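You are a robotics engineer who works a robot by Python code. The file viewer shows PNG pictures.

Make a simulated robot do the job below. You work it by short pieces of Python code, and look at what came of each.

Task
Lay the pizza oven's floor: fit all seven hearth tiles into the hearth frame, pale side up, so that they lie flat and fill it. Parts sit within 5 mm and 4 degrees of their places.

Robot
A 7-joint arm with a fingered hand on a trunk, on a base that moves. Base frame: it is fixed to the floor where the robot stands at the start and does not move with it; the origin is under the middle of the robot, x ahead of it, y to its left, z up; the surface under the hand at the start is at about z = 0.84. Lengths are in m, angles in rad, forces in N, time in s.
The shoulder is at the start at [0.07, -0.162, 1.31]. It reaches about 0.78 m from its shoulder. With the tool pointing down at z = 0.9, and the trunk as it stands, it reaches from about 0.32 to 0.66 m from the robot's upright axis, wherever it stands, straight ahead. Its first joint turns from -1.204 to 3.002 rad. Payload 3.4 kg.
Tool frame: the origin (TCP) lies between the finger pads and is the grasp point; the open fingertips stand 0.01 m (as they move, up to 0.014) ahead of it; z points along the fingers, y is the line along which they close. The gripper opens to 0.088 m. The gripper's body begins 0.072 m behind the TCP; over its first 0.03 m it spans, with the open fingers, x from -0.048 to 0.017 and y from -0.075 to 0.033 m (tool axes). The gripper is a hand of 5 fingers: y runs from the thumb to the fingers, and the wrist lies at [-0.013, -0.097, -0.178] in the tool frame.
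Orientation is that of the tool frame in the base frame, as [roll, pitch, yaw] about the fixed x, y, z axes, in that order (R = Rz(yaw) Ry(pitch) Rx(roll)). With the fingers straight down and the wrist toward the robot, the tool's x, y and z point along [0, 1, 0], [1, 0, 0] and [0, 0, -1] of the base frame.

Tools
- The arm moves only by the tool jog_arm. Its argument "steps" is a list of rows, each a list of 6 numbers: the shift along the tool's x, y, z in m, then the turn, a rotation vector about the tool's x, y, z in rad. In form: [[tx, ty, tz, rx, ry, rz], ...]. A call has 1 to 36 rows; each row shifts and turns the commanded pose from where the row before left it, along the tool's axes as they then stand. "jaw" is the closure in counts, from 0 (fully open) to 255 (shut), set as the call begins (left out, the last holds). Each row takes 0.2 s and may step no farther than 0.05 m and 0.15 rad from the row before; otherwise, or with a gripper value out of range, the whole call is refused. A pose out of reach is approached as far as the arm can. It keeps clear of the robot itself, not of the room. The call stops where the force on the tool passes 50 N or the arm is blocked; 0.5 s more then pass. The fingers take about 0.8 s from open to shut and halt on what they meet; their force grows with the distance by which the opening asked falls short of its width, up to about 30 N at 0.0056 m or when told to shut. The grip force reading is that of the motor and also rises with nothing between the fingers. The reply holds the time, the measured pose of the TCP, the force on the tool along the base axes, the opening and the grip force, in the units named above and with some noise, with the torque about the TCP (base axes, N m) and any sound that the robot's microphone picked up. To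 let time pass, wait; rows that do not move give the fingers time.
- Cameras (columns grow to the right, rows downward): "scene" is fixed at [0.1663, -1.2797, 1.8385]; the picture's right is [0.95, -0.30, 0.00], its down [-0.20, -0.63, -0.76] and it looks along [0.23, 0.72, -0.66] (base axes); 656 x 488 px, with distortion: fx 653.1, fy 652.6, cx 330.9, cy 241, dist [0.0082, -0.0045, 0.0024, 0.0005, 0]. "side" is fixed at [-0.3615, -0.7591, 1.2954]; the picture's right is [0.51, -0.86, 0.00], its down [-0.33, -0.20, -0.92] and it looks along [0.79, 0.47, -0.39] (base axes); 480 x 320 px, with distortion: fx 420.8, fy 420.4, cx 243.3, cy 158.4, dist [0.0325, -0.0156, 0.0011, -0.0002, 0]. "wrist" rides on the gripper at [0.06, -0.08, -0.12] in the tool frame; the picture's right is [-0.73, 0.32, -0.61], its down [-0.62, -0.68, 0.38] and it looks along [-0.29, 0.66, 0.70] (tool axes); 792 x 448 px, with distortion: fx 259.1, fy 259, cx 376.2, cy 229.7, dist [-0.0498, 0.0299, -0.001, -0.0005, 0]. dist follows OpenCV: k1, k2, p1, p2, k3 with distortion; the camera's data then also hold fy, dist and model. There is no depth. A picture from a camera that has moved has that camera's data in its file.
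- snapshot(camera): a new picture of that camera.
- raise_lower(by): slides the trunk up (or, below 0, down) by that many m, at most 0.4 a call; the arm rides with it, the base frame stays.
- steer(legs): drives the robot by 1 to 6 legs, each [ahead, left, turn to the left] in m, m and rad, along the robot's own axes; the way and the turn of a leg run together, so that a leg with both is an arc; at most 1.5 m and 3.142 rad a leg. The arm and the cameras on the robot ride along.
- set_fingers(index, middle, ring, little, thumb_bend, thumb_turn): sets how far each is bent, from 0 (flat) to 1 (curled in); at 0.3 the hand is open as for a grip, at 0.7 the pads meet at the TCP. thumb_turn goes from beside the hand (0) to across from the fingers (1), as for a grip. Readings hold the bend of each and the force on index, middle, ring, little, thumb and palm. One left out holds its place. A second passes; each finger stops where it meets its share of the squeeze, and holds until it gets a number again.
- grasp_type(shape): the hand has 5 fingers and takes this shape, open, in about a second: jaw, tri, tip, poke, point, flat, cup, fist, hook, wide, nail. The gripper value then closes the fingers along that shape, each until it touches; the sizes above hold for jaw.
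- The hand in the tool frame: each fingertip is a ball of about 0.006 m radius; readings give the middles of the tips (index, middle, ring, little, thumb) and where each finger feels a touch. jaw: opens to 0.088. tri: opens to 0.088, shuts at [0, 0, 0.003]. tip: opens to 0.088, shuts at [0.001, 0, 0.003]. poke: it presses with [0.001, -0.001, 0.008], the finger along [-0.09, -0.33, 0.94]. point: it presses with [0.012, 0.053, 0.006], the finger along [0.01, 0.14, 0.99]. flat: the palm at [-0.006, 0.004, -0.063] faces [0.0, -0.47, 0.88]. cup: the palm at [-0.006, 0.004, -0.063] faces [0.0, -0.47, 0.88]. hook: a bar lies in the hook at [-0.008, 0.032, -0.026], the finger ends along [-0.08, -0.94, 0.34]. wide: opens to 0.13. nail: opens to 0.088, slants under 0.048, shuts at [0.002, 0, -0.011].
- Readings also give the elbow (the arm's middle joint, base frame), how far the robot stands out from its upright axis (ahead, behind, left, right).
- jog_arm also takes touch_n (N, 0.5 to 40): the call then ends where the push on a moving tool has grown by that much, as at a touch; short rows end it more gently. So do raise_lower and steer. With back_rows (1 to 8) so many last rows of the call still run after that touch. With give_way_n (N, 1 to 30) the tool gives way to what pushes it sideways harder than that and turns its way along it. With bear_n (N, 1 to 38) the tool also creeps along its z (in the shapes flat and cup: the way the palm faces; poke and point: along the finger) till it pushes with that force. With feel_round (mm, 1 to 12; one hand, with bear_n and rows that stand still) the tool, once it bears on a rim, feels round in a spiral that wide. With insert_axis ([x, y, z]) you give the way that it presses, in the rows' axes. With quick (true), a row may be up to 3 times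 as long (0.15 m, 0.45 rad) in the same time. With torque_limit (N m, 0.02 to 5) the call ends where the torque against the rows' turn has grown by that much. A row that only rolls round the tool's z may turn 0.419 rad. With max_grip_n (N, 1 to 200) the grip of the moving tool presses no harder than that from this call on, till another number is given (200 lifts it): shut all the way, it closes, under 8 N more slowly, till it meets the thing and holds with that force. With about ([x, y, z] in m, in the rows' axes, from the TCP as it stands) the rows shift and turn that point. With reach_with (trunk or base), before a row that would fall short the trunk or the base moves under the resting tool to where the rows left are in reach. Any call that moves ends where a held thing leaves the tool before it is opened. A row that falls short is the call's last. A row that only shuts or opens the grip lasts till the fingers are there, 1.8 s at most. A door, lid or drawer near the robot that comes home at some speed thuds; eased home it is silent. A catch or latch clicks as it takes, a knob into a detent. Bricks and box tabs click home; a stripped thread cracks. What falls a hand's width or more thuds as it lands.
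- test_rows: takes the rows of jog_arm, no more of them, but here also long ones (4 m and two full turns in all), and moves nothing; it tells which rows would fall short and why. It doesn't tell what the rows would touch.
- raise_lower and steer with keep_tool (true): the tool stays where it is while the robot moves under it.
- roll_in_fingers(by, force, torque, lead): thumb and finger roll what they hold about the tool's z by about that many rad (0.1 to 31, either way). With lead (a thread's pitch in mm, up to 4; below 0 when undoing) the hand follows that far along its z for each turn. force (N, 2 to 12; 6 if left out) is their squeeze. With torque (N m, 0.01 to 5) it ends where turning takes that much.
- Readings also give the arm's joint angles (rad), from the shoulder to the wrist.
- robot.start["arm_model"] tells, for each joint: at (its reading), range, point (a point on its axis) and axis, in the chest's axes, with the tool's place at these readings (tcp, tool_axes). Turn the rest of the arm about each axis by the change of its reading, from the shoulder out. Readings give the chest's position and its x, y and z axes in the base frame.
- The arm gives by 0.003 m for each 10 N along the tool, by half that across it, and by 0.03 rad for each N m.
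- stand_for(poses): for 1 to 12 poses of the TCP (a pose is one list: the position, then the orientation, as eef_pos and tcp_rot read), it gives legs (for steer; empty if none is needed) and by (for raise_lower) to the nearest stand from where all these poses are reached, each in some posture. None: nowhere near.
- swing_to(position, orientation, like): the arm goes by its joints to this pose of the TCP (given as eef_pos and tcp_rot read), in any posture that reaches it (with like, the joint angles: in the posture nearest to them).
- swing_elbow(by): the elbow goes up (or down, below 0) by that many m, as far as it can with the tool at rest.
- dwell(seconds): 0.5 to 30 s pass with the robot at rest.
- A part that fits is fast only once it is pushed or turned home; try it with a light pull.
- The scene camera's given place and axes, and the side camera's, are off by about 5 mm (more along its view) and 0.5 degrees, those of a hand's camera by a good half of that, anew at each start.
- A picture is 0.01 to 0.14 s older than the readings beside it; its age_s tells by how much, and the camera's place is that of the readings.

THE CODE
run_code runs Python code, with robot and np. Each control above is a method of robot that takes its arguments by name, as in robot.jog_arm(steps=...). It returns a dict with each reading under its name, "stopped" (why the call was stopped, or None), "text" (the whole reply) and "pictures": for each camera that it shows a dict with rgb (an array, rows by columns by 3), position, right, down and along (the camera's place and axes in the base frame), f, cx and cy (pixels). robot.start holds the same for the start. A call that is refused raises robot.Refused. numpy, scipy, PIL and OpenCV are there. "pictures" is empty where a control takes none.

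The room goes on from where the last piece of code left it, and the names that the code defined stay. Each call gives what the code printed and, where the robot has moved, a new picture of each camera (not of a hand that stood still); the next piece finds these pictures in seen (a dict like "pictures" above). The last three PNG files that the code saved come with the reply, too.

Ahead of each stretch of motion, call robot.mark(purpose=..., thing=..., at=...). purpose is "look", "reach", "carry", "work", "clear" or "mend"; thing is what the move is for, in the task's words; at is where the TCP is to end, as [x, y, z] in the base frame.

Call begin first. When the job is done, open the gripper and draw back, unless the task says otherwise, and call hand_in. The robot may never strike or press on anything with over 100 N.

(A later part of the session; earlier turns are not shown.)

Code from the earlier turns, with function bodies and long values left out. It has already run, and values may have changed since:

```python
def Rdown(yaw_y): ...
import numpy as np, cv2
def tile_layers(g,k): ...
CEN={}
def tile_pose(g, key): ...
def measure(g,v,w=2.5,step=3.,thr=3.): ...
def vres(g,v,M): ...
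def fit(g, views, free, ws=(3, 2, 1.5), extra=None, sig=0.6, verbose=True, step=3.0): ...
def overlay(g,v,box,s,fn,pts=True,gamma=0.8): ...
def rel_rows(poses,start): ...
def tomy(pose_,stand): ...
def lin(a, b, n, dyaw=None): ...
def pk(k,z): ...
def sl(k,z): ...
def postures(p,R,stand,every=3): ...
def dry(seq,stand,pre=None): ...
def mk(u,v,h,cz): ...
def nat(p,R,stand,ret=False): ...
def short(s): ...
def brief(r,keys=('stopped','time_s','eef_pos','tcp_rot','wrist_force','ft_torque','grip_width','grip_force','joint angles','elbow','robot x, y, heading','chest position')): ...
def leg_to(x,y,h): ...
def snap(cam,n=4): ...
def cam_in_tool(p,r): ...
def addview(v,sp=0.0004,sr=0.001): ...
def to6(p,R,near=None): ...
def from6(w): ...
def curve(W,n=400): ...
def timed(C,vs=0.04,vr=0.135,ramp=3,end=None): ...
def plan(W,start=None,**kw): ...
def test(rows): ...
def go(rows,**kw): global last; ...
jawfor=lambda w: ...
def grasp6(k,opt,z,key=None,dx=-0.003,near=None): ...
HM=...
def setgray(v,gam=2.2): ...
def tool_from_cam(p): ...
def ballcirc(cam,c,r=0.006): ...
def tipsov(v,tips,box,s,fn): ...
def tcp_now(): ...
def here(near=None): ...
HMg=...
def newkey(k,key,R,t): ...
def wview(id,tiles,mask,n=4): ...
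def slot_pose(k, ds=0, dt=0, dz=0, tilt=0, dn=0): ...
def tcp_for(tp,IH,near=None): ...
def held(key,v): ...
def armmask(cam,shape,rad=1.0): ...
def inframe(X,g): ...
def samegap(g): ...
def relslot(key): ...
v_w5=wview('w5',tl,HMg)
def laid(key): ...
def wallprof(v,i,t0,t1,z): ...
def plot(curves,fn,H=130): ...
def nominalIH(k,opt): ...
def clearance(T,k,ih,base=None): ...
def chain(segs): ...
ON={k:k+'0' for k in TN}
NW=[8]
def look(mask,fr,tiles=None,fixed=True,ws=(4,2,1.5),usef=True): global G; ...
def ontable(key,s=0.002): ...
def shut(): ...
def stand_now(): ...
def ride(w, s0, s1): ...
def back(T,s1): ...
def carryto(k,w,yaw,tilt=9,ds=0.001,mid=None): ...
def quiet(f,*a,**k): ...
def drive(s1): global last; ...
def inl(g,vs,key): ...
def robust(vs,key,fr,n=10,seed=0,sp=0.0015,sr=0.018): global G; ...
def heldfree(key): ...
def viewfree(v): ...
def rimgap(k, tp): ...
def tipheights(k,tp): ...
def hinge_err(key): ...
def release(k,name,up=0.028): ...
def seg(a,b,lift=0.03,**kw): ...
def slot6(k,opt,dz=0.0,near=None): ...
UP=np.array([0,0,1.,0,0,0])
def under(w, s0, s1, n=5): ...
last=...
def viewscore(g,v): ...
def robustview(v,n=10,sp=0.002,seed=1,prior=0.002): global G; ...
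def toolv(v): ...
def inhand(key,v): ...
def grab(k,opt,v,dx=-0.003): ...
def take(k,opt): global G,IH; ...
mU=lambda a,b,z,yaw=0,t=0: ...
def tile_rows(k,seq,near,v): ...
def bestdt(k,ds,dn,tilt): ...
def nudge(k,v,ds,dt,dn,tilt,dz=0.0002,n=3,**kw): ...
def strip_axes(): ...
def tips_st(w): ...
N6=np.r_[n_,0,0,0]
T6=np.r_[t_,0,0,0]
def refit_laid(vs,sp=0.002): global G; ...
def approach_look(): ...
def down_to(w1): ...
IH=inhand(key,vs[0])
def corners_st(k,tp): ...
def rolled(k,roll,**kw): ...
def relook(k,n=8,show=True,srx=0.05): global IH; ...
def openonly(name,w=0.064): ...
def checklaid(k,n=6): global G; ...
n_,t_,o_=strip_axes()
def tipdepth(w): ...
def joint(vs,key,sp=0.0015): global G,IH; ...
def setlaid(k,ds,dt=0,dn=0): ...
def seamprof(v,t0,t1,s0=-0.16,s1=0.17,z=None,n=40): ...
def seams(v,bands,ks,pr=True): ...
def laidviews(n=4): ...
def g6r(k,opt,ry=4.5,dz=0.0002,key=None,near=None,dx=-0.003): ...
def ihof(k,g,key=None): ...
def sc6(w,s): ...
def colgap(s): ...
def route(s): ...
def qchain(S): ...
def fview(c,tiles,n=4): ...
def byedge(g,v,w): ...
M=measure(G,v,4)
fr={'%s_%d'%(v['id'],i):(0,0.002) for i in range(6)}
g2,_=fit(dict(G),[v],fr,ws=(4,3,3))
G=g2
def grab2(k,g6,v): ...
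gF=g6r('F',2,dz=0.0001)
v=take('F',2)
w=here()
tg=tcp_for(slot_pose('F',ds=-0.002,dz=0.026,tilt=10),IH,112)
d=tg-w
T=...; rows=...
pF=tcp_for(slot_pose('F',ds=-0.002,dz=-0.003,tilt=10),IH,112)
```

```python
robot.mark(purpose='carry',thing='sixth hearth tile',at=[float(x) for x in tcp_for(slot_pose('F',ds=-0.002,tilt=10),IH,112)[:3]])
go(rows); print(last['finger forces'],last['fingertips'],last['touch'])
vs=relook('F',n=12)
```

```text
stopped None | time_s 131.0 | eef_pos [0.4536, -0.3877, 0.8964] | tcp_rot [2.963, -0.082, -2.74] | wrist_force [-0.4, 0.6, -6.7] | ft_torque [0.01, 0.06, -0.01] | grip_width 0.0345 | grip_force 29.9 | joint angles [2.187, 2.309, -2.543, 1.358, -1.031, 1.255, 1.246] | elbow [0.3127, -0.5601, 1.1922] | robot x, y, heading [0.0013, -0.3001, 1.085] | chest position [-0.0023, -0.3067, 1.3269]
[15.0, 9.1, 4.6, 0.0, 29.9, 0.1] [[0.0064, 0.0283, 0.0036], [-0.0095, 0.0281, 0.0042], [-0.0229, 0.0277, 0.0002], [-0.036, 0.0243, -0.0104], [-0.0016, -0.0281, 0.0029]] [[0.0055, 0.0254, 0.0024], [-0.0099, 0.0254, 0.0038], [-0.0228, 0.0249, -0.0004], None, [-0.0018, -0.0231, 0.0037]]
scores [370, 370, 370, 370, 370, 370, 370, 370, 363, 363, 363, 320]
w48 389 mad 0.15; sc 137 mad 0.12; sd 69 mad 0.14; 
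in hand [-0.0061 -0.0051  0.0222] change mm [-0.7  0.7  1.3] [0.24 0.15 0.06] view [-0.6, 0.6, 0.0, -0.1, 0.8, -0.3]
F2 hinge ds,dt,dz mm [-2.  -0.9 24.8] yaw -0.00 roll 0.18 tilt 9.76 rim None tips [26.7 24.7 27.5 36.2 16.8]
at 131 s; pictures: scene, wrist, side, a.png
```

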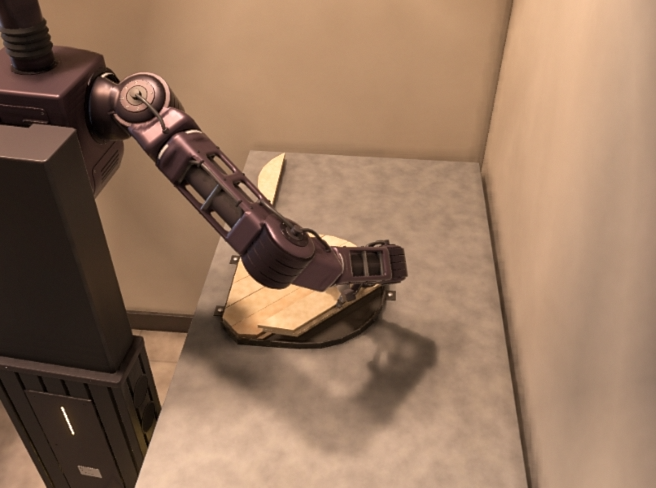

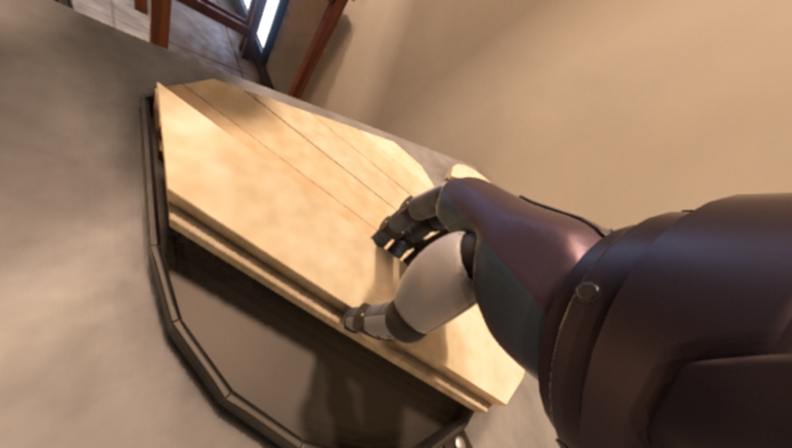

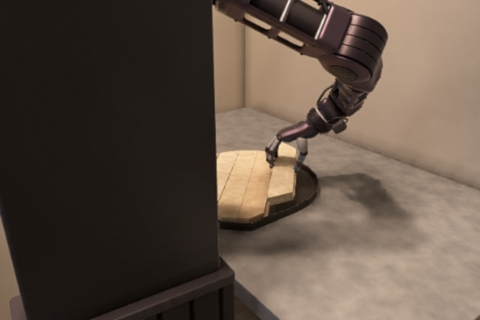

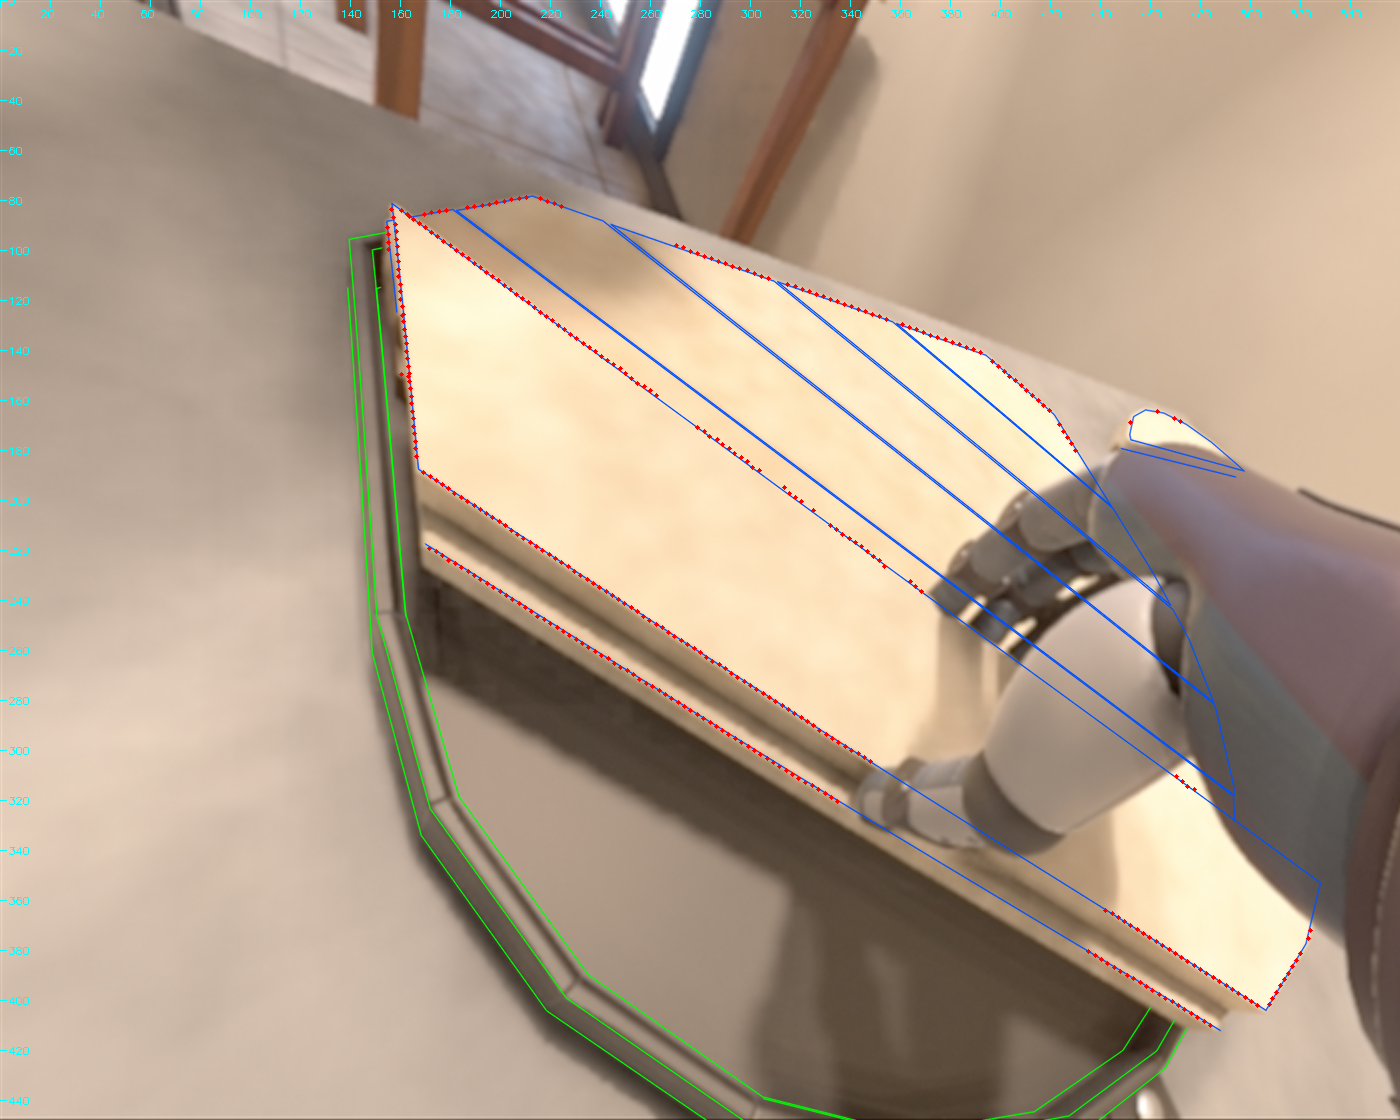

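```python
ds,dn,tl=-0.0022,-0.1,11
dt=bestdt('F',ds,dn,tl)
seq=[dict(ds=ds,dt=dt,dz=0.021,tilt=10.4,dn=dn)]+[dict(ds=ds,dt=dt,dz=z,tilt=tl,dn=dn) for z in(0.016,0.011,0.007,0.0035,0.001,-0.0005,-0.002,-0.003)]
T,rows=tile_rows('F',seq,112,vs[0]); print(np.round(rows,4)[:3])
go(rows,touch_n=3); print(last['finger forces'],last['touch'])
vs=relook('F',n=12)
```

```text
dt 0.0 {0: np.float64(2.3), 5: np.float64(2.0), 6: np.float64(2.0), 7: np.float64(2.2), 16: np.float64(2.2)} {0: np.float64(4.0), 5: np.float64(3.8), 6: np.float64(3.3), 7: np.float64(2.8), 16: np.float64(3.8)} tips [ 3.1  1.1  3.8 12.4 -8. ]
[[-0.0013 -0.0007  0.0033 -0.0114  0.0027  0.0013]
 [-0.0004 -0.0012  0.0046 -0.0104  0.     -0.0009]
 [-0.0004 -0.001   0.0049  0.      0.      0.    ]]
stopped stopped in row 9: the force on the tool changed by as much as was asked; the commanded pose now lies on the row's line, as far along as the tool got | time_s 133.2 | eef_pos [0.4559, -0.3868, 0.8725] | tcp_rot [2.943, -0.085, -2.737] | wrist_force [0.6, -0.4, -4.4] | ft_torque [-0.04, -0.01, 0.07] | grip_width 0.0345 | grip_force 29.7 | joint angles [2.346, 2.368, -2.562, 1.23, -1.138, 1.351, 1.208] | elbow [0.307, -0.5423, 1.1618] | robot x, y, heading [0.0013, -0.3001, 1.085] | chest position [-0.0026, -0.3067, 1.3273]
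[15.2, 8.8, 4.2, 0.1, 29.3, 0.0] [[0.0059, 0.025, 0.0028], [-0.0095, 0.0246, 0.0021], [-0.0225, 0.0252, 0.0001], None, [0.0003, -0.024, 0.0031]]
scores [445, 445, 445, 445, 445, 445, 445, 445, 445, 445, 406, 397]
w49 438 mad 0.13; sc 137 mad 0.16; sd 71 mad 0.12; 
in hand [-0.0052 -0.0053  0.0222] change mm [ 1.  -0.2  0. ] [ 0.03 -0.37 -1.  ] view [-1.1, -0.5, -0.6, -0.1, -0.3, -1.0]
F2 hinge ds,dt,dz mm [-1.3 -0.9  0.4] yaw -0.79 roll -0.13 tilt 10.41 rim {0: np.float64(2.1), 5: np.float64(0.8), 6: np.float64(1.1), 7: np.float64(1.5), 16: np.float64(1.9)} tips [ 3.1  1.2  3.8 12.4 -7.7]
at 133 s; pictures: scene, wrist, side, a.png
```

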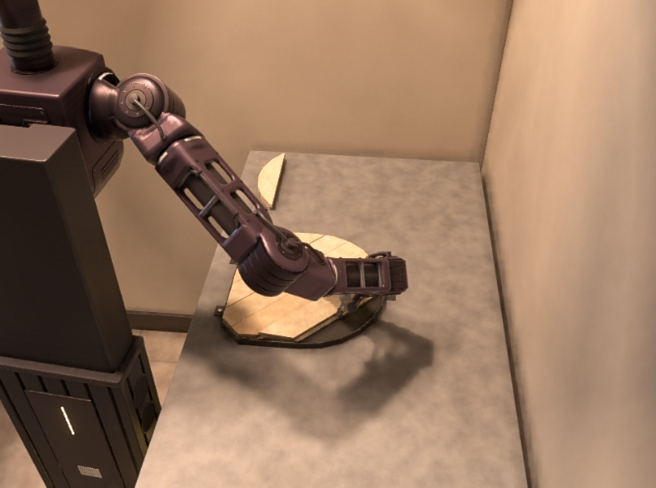

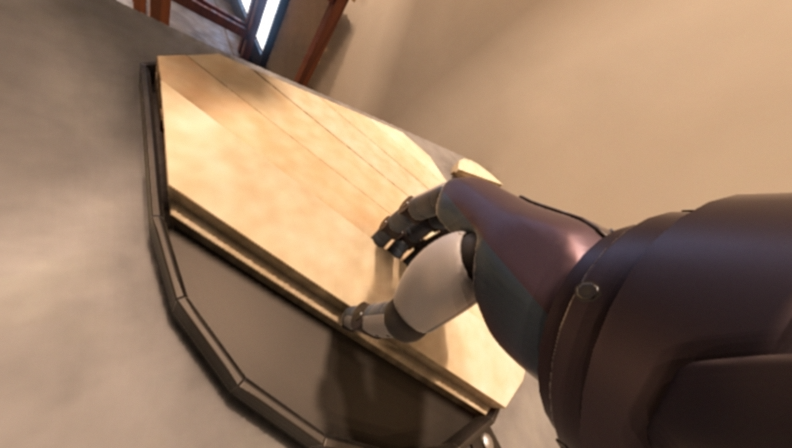

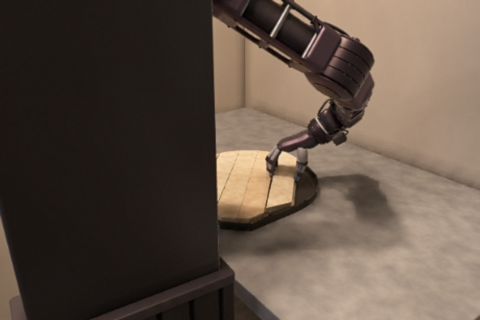

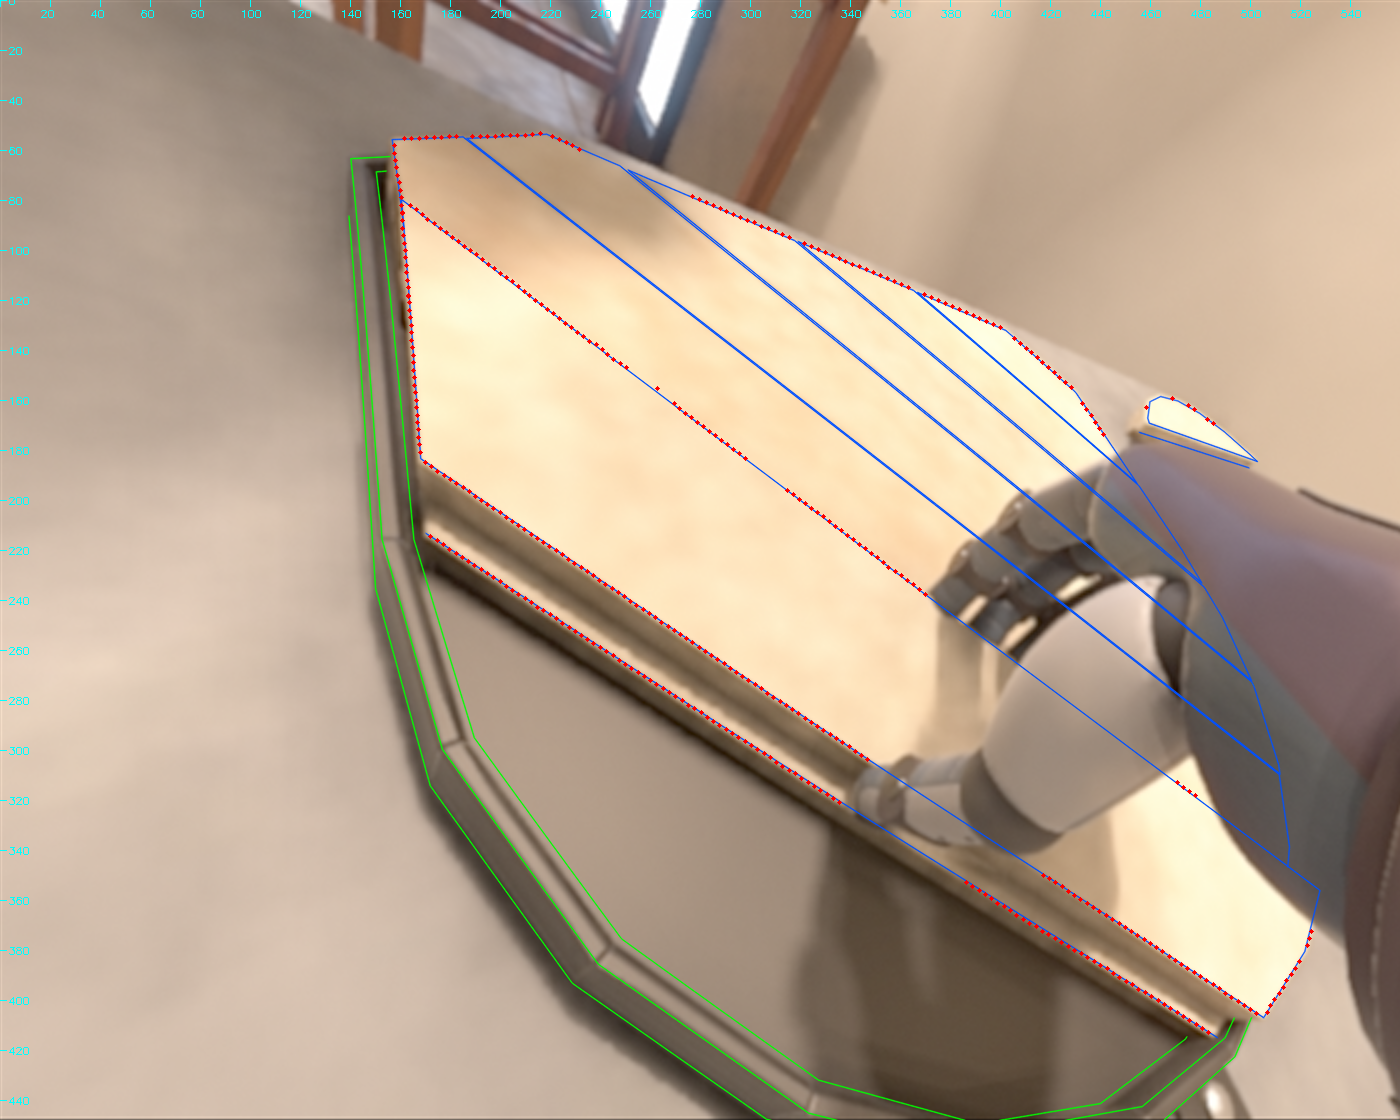

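```python
openonly('sixth hearth tile'); vs,(d,rv)=checklaid('F'); print((tips_st(to6(*toolv(vs[0])))*1000).round(1))
seams(vs[0],[(-0.14,-0.11),(-0.11,-0.08),(-0.08,-0.05),(0.04,0.07)],'CDEF');
```

```text
stopped None | time_s 134.4 | eef_pos [0.4558, -0.3863, 0.8725] | tcp_rot [2.943, -0.086, -2.738] | wrist_force [0.2, -0.3, 0.1] | ft_torque [-0.06, 0.02, 0.0] | grip_width 0.0643 | grip_force 0.0 | joint angles [2.349, 2.368, -2.564, 1.227, -1.136, 1.351, 1.206] | elbow [0.3086, -0.5417, 1.1608] | robot x, y, heading [0.0013, -0.3001, 1.085] | chest position [-0.0029, -0.3063, 1.3263]
[0.1, 0.0, 0.0, 0.0, 0.1, 0.0] []
[424, 424, 409, 405, 404, 403]
w50 349 mad 0.27; sc 113 mad 0.14; sd 66 mad 0.11; 
A9 ds,dt,dz mm [-1.   0.1  0. ] rot(n,t,z) deg [ 0.    0.   -0.31]
B9 ds,dt,dz mm [-1.7 -0.1  0. ] rot(n,t,z) deg [ 0.    0.   -0.08]
C9 ds,dt,dz mm [-1.3  0.3  0. ] rot(n,t,z) deg [ 0.    0.   -0.18]
D9 ds,dt,dz mm [-1.5 -0.3  0. ] rot(n,t,z) deg [ 0.    0.   -0.08]
E9 ds,dt,dz mm [-2.1 -0.8  0. ] rot(n,t,z) deg [ 0.    0.   -0.18]
F9 ds,dt,dz mm [1.2 0.  0.1] rot(n,t,z) deg [-0.3  -1.09 -0.43]
[[ 45.7 -13.1  11.3]
 [ 45.8   1.2   9.3]
 [ 45.5  16.   12.4]
 [ 48.7  29.5  21.4]
 [121.   -7.9  -3. ]]
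wr (-0.14, -0.11) C-3.6|D-0.9 w4.3 d23 ; D-3.6|E-1.3 w3.0 d11 ; E-2.3|F-1.5 w2.3 d122
wr (-0.11, -0.08) C-3.3|D-0.5 w4.4 d23 ; D-3.6|E-1.0 w3.3 d11 ; E-2.2|F-1.1 w2.6 d131
wr (-0.08, -0.05) C-3.5|D-0.7 w4.4 d20 ; D-3.8|E-1.2 w3.3 d13 ; E-2.1|F-0.8 w2.8 d139
wr (0.04, 0.07) C-0.9|D+4.7 w7.2 d15
at 134 s; pictures: scene, wrist, side, a.png, b.png, c.png
```

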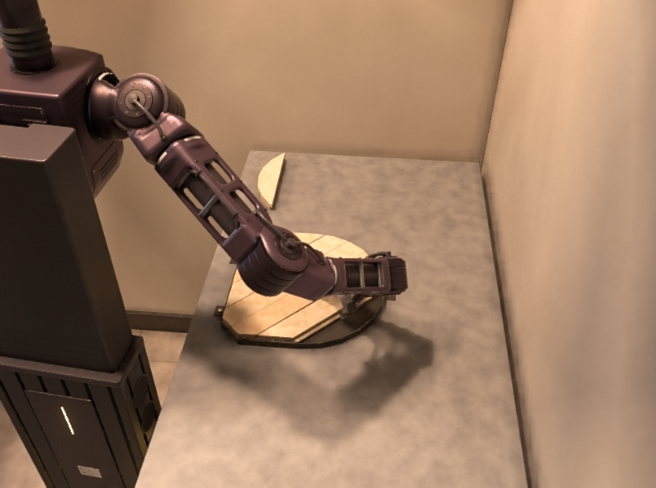

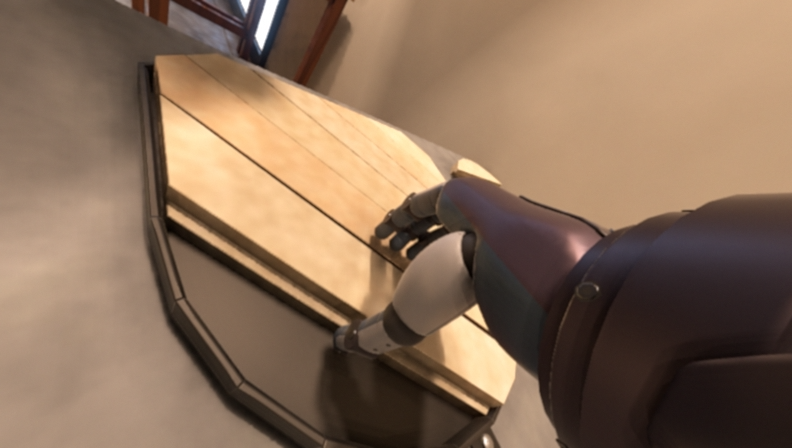

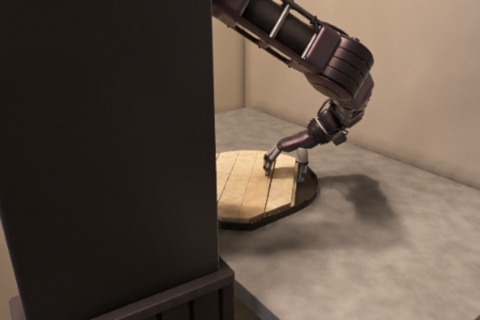

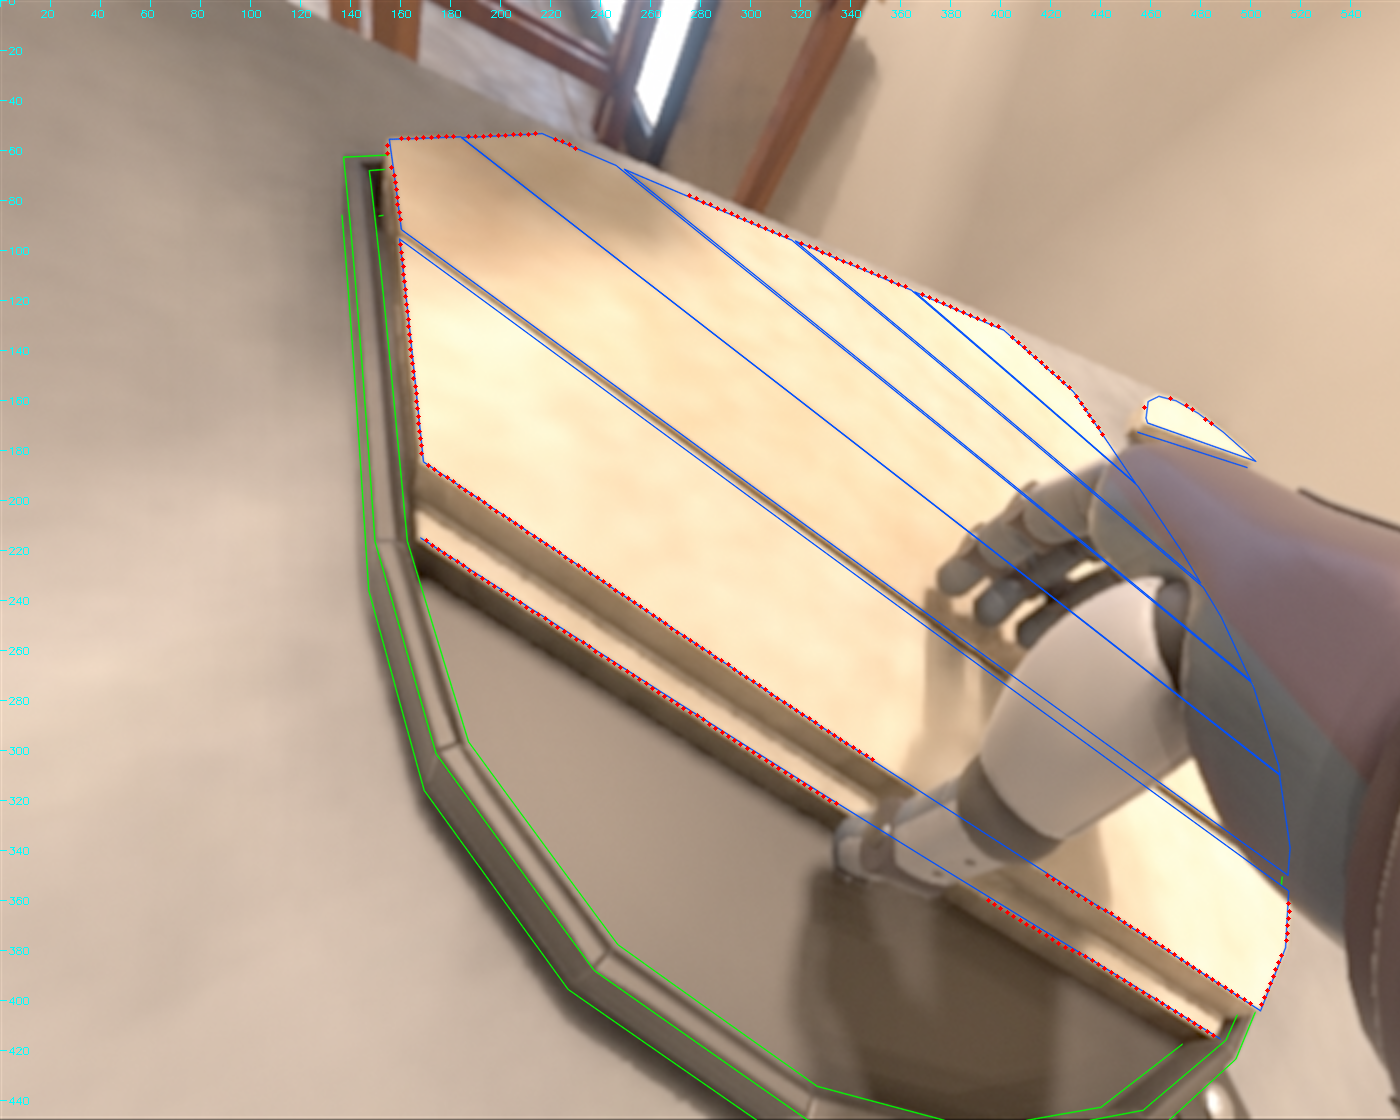

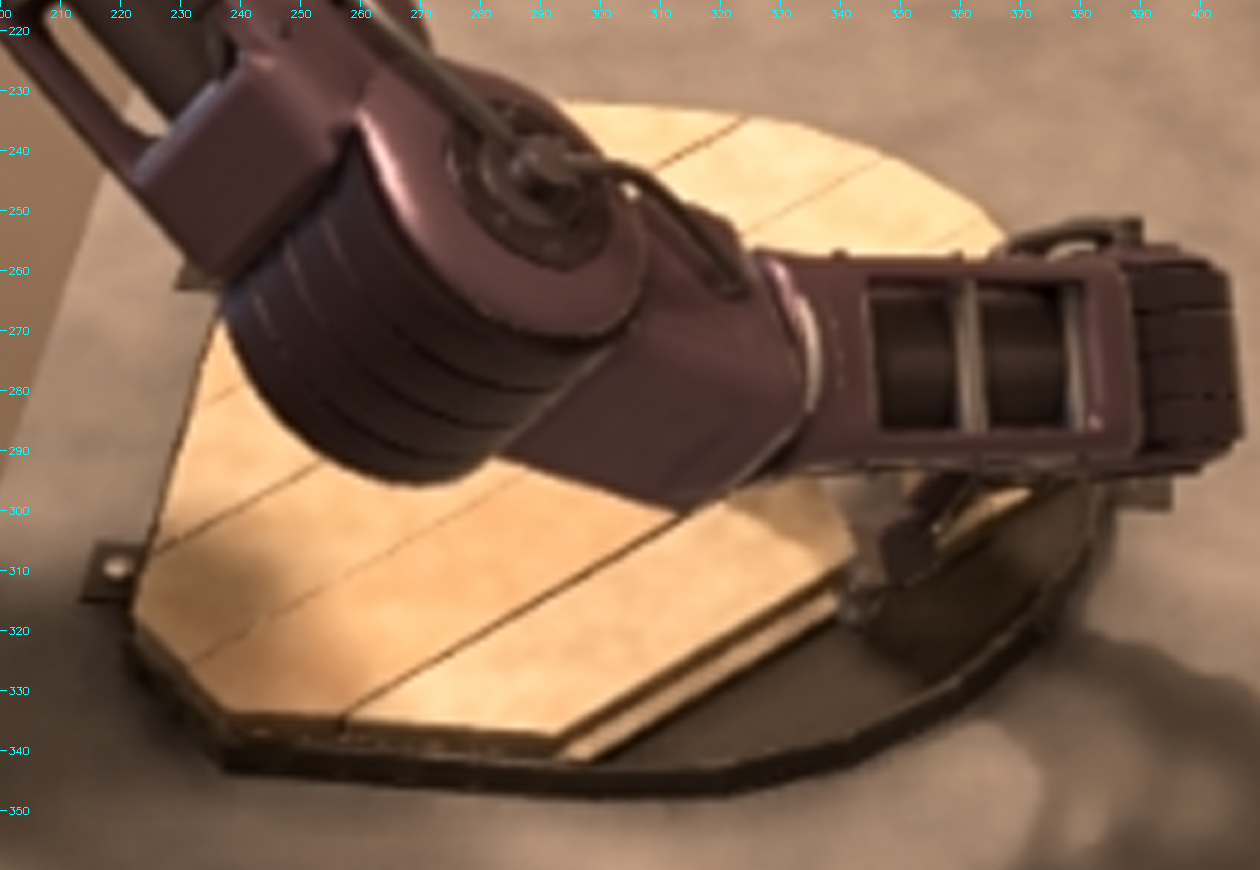

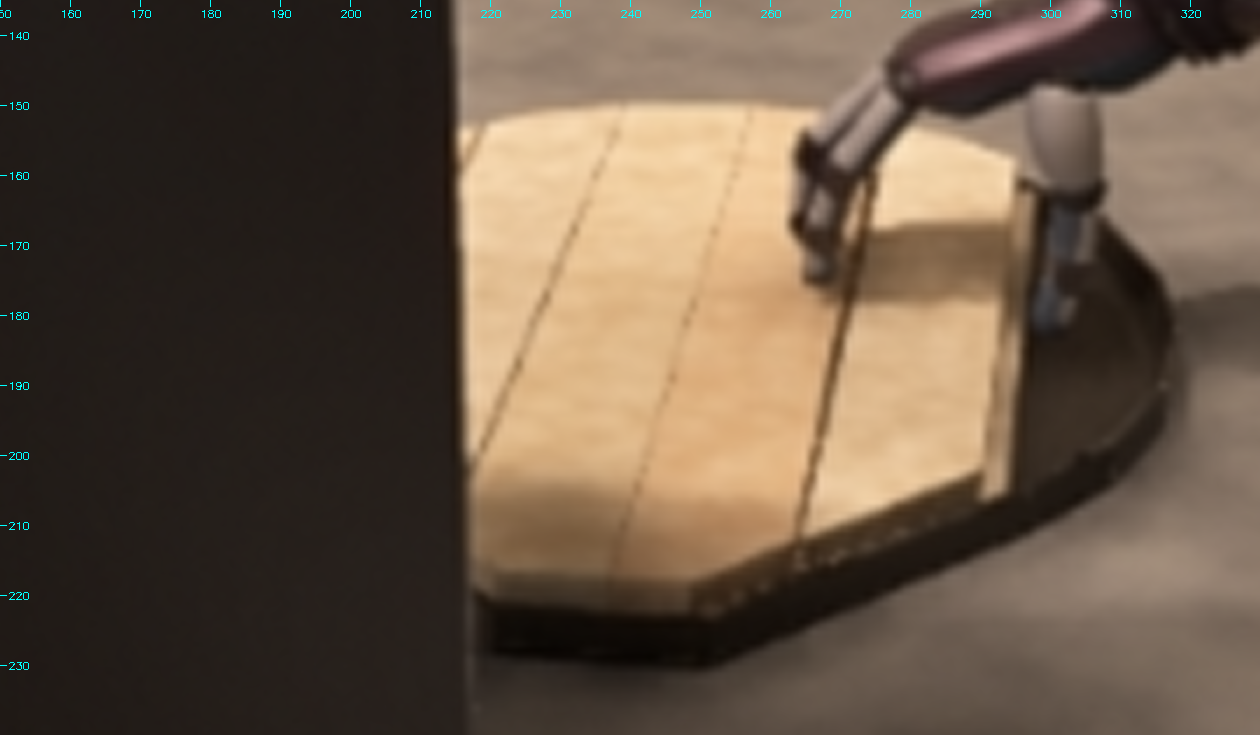

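```python
Rt,tt=tile_pose(G,'F9'); print('centroid t',(tt-o_)@t_)
wv=to6(*toolv(vs[0]),112); W=[wv-0.004*N6+0.008*T6+0.0003*UP,wv-0.009*N6+0.013*T6+0.0005*UP,wv-0.0125*N6+0.014*T6+0.0005*UP,wv-0.015*N6+0.014*T6+0.0005*UP,wv-0.0168*N6+0.014*T6+0.0005*UP]
rows=rel_rows([from6(x) for x in W],from6(wv)); print(test(rows))
robot.mark(purpose='work',thing='sixth hearth tile',at=[float(x) for x in W[-1][:3]])
go(rows); print(last['finger forces'],last['touch'])
setlaid('F',-0.0015,0,-0.3); vs=laidviews(); print((tips_st(to6(*toolv(vs[0])))*1000).round(1))
seams(vs[0],[(-0.14,-0.11),(-0.11,-0.08),(-0.08,-0.05),(-0.05,-0.03),(0.07,0.10)],'DEF')
seams(vs[2],[(0.06,0.12),(-0.09,-0.05),(-0.14,-0.10)],'DEF'); seams(vs[1],[(-0.09,-0.05),(-0.14,-0.10)],'DEF')
overlay(G,vs[0],(100,30,560,448),3,'a.png',gamma=0.7)
```

```text
centroid t -0.0038104493667752678
every row is in reach
stopped None | time_s 135.9 | eef_pos [0.4615, -0.3671, 0.8738] | tcp_rot [2.943, -0.086, -2.738] | wrist_force [1.1, -3.2, 0.2] | ft_torque [-0.06, -0.03, -0.02] | grip_width 0.0671 | grip_force 0.1 | joint angles [2.361, 2.349, -2.573, 1.283, -1.145, 1.325, 1.279] | elbow [0.3165, -0.5333, 1.1569] | robot x, y, heading [0.0013, -0.3001, 1.085] | chest position [-0.0036, -0.3073, 1.3191]
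[0.1, 0.0, 0.0, 0.1, 3.2, 0.1] [None, None, None, None, [0.0003, -0.0371, 0.0028]]
scores [317, 317, 317, 317, 317, 254] view [0.2, 2.6, -0.3, 2.3, -0.3, 4.6]
[[ 30.6   1.7  12.4]
 [ 30.6  16.   10.4]
 [ 30.4  30.9  13.4]
 [ 33.7  44.4  22.4]
 [109.    6.8  -2.3]]
wr (-0.14, -0.11) D-3.4|E-1.5 w2.6 d11 ; E-2.8|F-2.5 w1.8 d29
wr (-0.11, -0.08) D-3.3|E-1.0 w3.0 d14 ; E-2.6|F-2.3 w1.8 d33
wr (-0.08, -0.05) D-3.3|E-0.9 w3.1 d15 ; E-2.4|F-2.0 w1.9 d34
wr (-0.05, -0.03) D-3.0|E-0.8 w2.9 d15 ; E-2.3|F-1.9 w1.9 d32
wr (0.07, 0.1) 
sd (0.06, 0.12) E-3.8|F-1.6 w3.7 d15
sd (-0.09, -0.05) D-3.7|E-0.6 w3.8 d17 ; E-4.5|F-1.7 w4.3 d13
sd (-0.14, -0.1) D-3.6|E-0.6 w3.7 d13 ; E-4.0|F-2.2 w3.3 d16
sc (-0.09, -0.05) E-4.3|F-1.8 w4.0 d17
sc (-0.14, -0.1) D-3.9|E-0.9 w3.7 d12 ; E-4.3|F-2.1 w3.7 d14
at 136 s; pictures: scene, wrist, side, a.png
```

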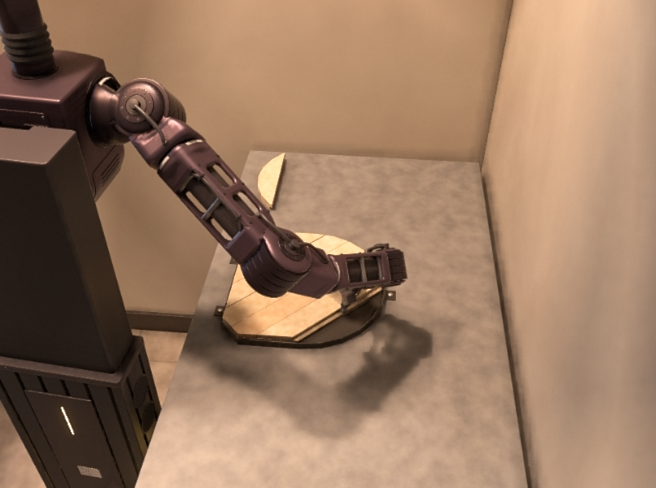

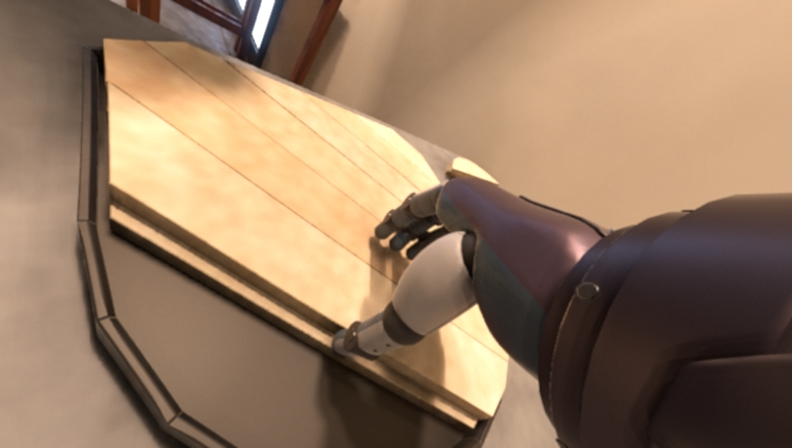

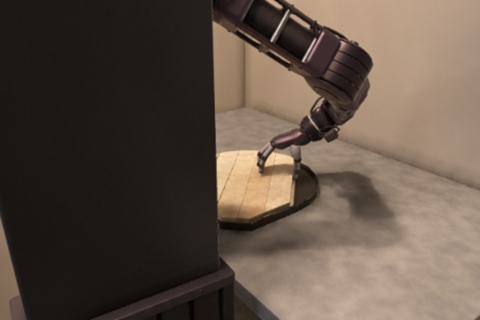

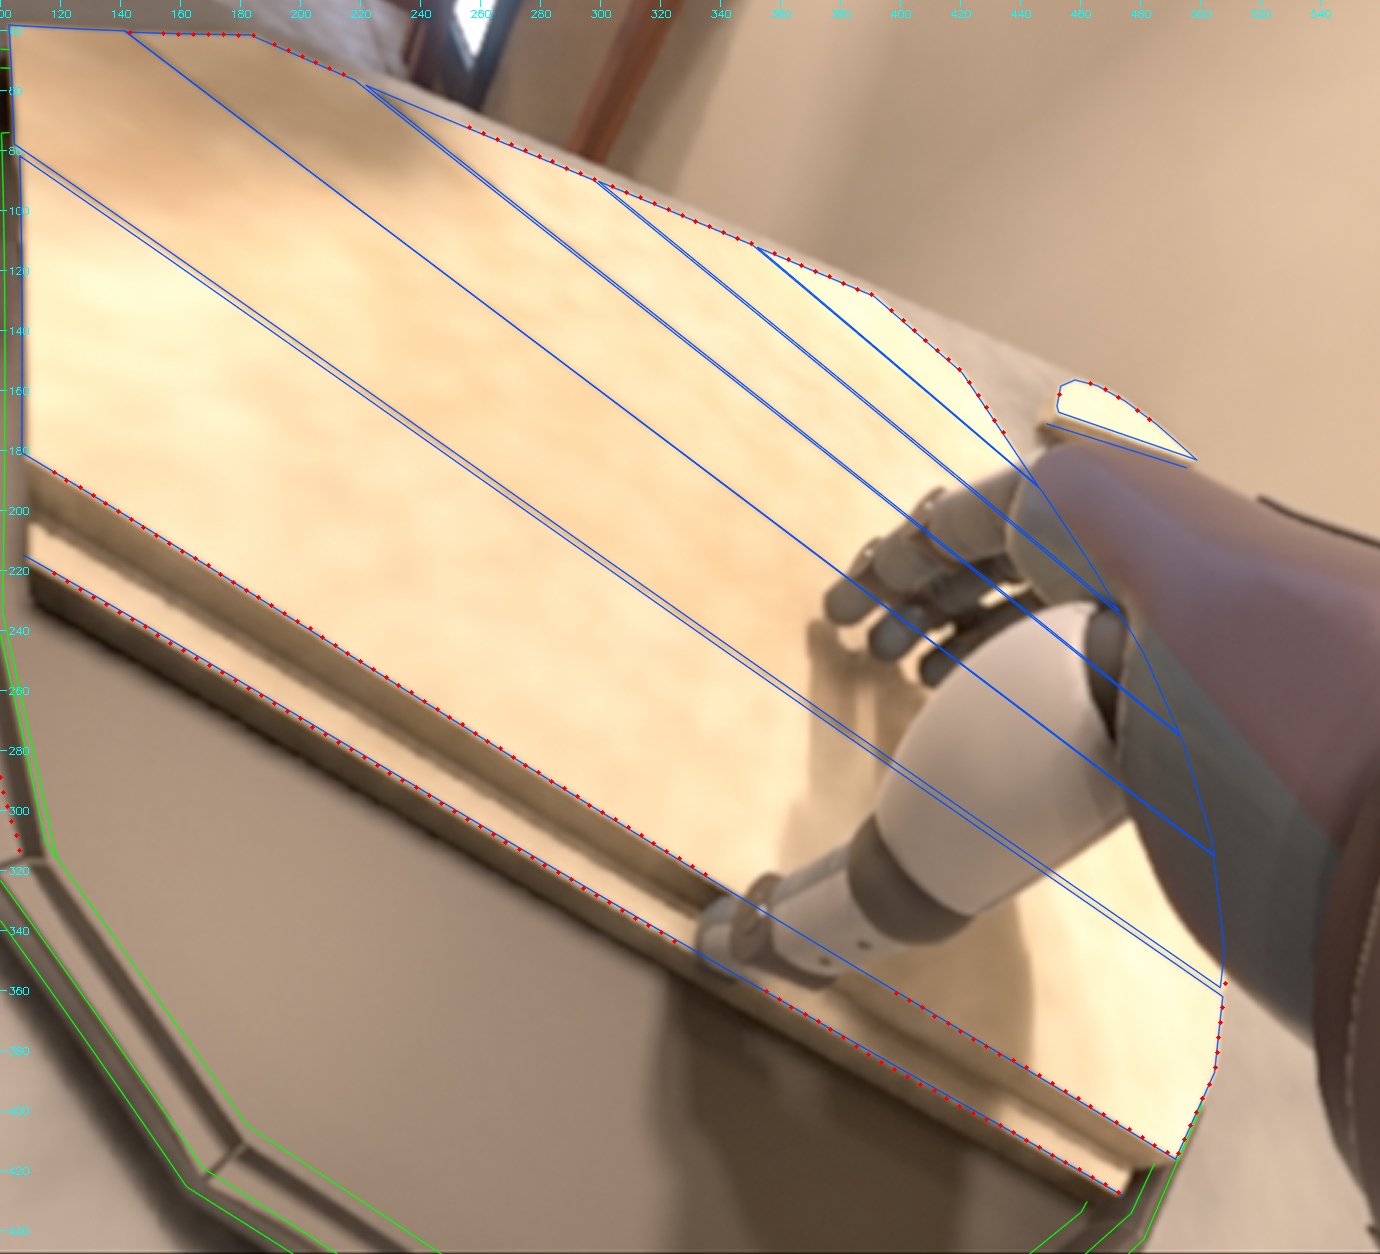

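```python
setlaid('F',-0.0032,-0.0003,-0.2); setlaid('E',-0.0022,-0.0006,-0.15)
(Pt,It),(Pb,Ib)=tile_layers(G,'G'); print(((Pt-CEN['G'])*1000).round(1),It,CEN['G'])
gG=g6r('G',2,dz=0.0005); gG[4]=0.6; gG[:3]+=Rdown(gG[3])[:,1]*0.0005; print(gG.round(4),tipdepth(gG)); ihG=ihof('G',gG); print(ihG[1])
pG=tcp_for(slot_pose('G',ds=-0.002,tilt=10.5),ihG,112)
w=here(112); w1=w+0.028*UP+0.006*N6; aG=gG+0.035*UP; d=aG-w1
T0,rows0=plan([w+0.006*N6+0.002*UP,w1],start=w,vs=0.016,ramp=1,end=1); print((T0-w).round(4)[:,:3])
def toG(w1): d=aG-w1; return plan([np.r_[w1[:2]+0.12*d[:2],0.925,w1[3:]+0.12*d[3:]],np.r_[w1[:2]+0.88*d[:2],0.925,w1[3:]+0.9*d[3:]],aG],start=w1)
T1,rows1=toG(w1); print(len(T1))
print(chain([T0,T1,np.array([gG]),seg(gG,pG,lift=0.06)[0]]))
```

```text
[[ -19.5 -112.5]
 [   5.8  -79.5]
 [  21.7  -41.1]
 [  27.1    0.1]
 [  21.6   41.3]
 [   5.7   79.7]
 [ -19.6  112.7]
 [ -25.7  117.3]
 [ -25.7 -118.7]] [0, 1, 2, 3, 4, 5, 6, 'o', 16] [ 0.13216513 -0.00001103]
[  0.441    0.1058   0.8625 -22.1415   0.6      4.5   ] [ 3.4  3.5  1.6 -7.6  2.2]
[-0.00471578  0.00043224  0.02168133]
[[ 0.0016 -0.0039  0.007 ]
 [ 0.0022 -0.0054  0.0195]
 [ 0.0023 -0.0056  0.028 ]]
21
segment ends at rows [3, 18, 19, 34]
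row 8, 9, 10, 11, 12, 13, 14, 15, 16, 17, 18, 19, 20, 21, 22, 23, 24, 25, 26, 27, 28, 29, 34 (row 8: joint 2, 3 at its end (1 is at the shoulder); short by 0.003 m and 0.017 rad; another posture of the arm reaches the last pose; with reach_with the robot looks for a place from which the rows are in reach)
at 136 s; pictures: scene, wrist, side
```

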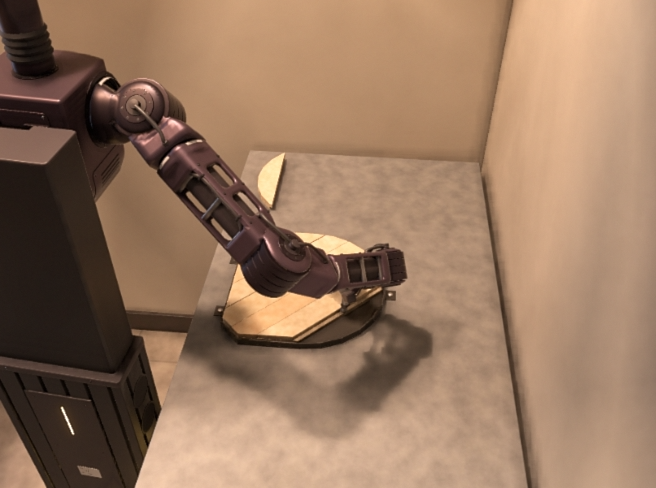

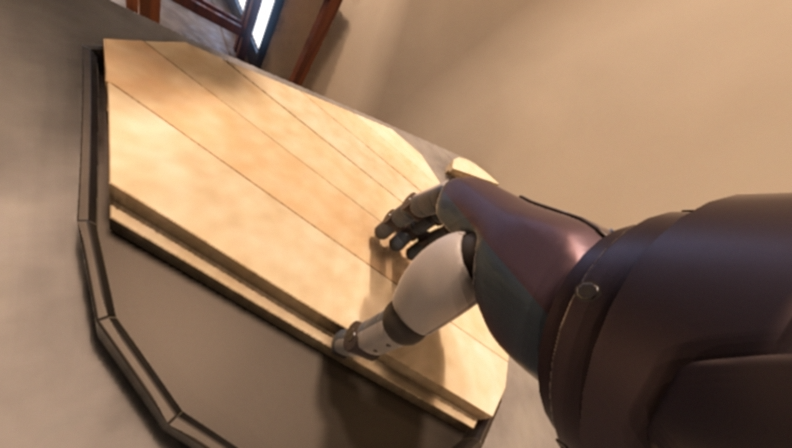

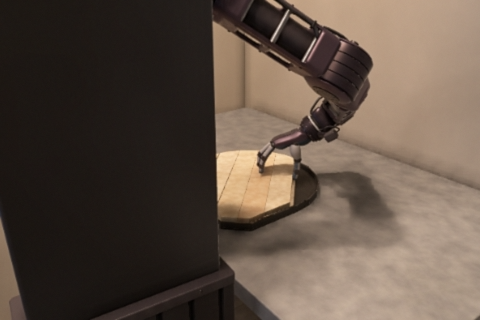

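```python
print([ (j['range']) for j in robot.start['arm_model']['joints']] if 'joints' in robot.start['arm_model'] else robot.start['arm_model'].keys())
def toG(w1,a=0.12,b=0.9,bx=0,z=0.925):
    d=aG-w1; return plan([np.r_[w1[:2]+0.12*d[:2]+[bx,0],z,w1[3:]+a*d[3:]],np.r_[w1[:2]+0.85*d[:2]+[bx*0.5,0],z,w1[3:]+b*d[3:]],aG],start=w1)
TB=seg(gG,pG,lift=0.06)[0]
for a_,b_ in((0.12,0.9),(0.35,0.95),(0.6,1.0),(0.8,1.0),(0.0,0.6)):
    for bx in(-0.06,0,0.06,0.12):
        row=[]
        for z in(0.925,0.97):
            T1,_=toG(w1,a_,b_,bx,z); r=str(qchain([T0,T1,np.array([gG]),TB])); row.append('ok' if r.startswith('every') else r.split(';')[0][4:].replace(' ','')[:70])
        print(a_,b_,bx,row)
```

```text
dict_keys(['at', 'range', 'point', 'axis', 'slides', 'tcp', 'tool_axes'])
0.12 0.9 -0.06 ['8,9,10,11,12,13,14,15,16,17,18,19,20,21,22,23,24,25,26,27,28,29,34(row', '9,10,11,12,13,14,15,16,17,18,19,20,21,22,23,24,25,26,27,28,29,34(row9:']
0.12 0.9 0 ['9,10,11,12,13,14,15,16,17,18,19,20,21,22,23,24,25,26,27,28,29,34(row9:', '10,11,12,13,14,15,16,17,18,19,20,21,22,23,24,25,26,27,28,29,34(row10:j']
0.12 0.9 0.06 ['9,10,11,12,13,14,15,16,17,18,19,20,21,22,23,24,25,26,27,28,29,34(row9:', '10,11,12,13,14,15,16,17,18,19,20,21,22,23,24,25,26,27,28,29,34(row10:j']
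0.12 0.9 0.12 ['10,11,12,13,14,15,16,17,18,19,20,21,22,23,24,25,26,27,28,29,34(row10:j', '10,11,12,13,14,15,16,17,18,19,20,21,22,23,24,25,26,27,28,29,34(row10:j']
0.35 0.95 -0.06 ['9,10,11,12,13,14,15,16,17,18,19,20,21,22,23,24,25,26,27,28,29,34(row9:', '30,31,32,33,34(row30:joint7atitsend(1isattheshoulder)']
0.35 0.95 0 ['10,11,12,13,14,15,16,17,18,19,20,21,22,23,24,25,26,27,28,29,34(row10:j', '10,11,12,13,14,15,16,17,18,19,20,21,22,23,24,25,26,27,28,29,34(row10:j']
0.35 0.95 0.06 ['10,11,12,13,14,15,16,17,18,19,20,21,22,23,24,25,26,27,28,29,34(row10:j', '10,11,12,13,14,15,16,17,18,19,20,21,22,23,24,25,26,27,28,29,34(row10:j']
0.35 0.95 0.12 ['10,11,12,13,14,15,16,17,18,19,20,21,22,23,24,25,26,27,28,29,34(row10:j', '10,11,12,13,14,15,16,17,18,19,20,21,22,23,24,25,26,27,28,29,34(row10:j']
0.6 1.0 -0.06 ['10,11,12,13,14,15,16,17,18,19,20,21,22,23,24,25,26,27,28,33(row10:join', '29,30,31,32,33(row29:joint7atitsend(1isattheshoulder)']
0.6 1.0 0 ['10,11,12,13,14,15,16,17,18,19,20,21,22,23,24,25,26,27,28,33(row10:join', '10,11,12,13,14,15,16,17,18,19,20,21,22,23,24,25,26,27,28,33(row10:join']
0.6 1.0 0.06 ['10,11,12,13,14,15,16,17,18,19,20,21,22,23,24,25,26,27,28,33(row10:join', '29,30,31,32,33(row29:joint7atitsend(1isattheshoulder)']
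0.6 1.0 0.12 ['10,11,12,13,14,15,16,17,18,19,20,21,22,23,24,25,26,27,28,33(row10:join', '29,30,31,32,33(row29:joint7atitsend(1isattheshoulder)']
0.8 1.0 -0.06 ['9,10,11,12,13,14,15,16,17,18,19,20,21,22,23,24,25,26,27,28,33(row9:joi', '12,13,14,29,30,31,32,33(row12:joint6atitsend(1isattheshoulder)']
0.8 1.0 0 ['9,10,11,12,13,14,15,16,17,18,19,20,21,22,23,24,25,26,27,28,33(row9:joi', '29,30,31,32,33(row29:joint7atitsend(1isattheshoulder)']
0.8 1.0 0.06 ['9,10,11,12,13,14,15,16,17,18,19,20,21,22,23,24,25,26,27,28,33(row9:joi', '29,30,31,32,33(row29:joint7atitsend(1isattheshoulder)']
0.8 1.0 0.12 ['10,11,12,13,14,15,16,17,18,19,20,21,22,23,24,25,26,27,28,33(row10:join', '29,30,31,32,33(row29:joint7atitsend(1isattheshoulder)']
0.0 0.6 -0.06 ['8,9,10,11,12,13,14,15,16,17,18,19,20,21,22,23,24,25,26,27,28,29,34(row', '8,9,10,11,12,13,14,15,16,17,18,19,20,21,22,23,24,25,26,27,28,29,34(row']
0.0 0.6 0 ['8,9,10,11,12,13,14,15,16,17,18,19,20,21,22,23,24,25,26,27,28,29,34(row', '8,9,10,11,12,13,14,15,16,17,18,19,20,21,22,23,24,25,26,27,28,29,34(row']
0.0 0.6 0.06 ['8,9,10,11,12,13,14,15,16,17,18,19,20,21,22,23,24,25,26,27,28,29,34(row', '9,10,11,12,13,14,15,16,17,18,19,20,21,22,23,24,25,26,27,28,29,34(row9:']
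0.0 0.6 0.12 ['9,10,11,12,13,14,15,16,17,18,19,20,21,22,23,24,25,26,27,28,33(row9:joi', '10,11,12,13,14,15,16,17,18,19,20,21,22,23,24,25,26,27,28,33(row10:join']
at 136 s; pictures: scene, wrist, side
```

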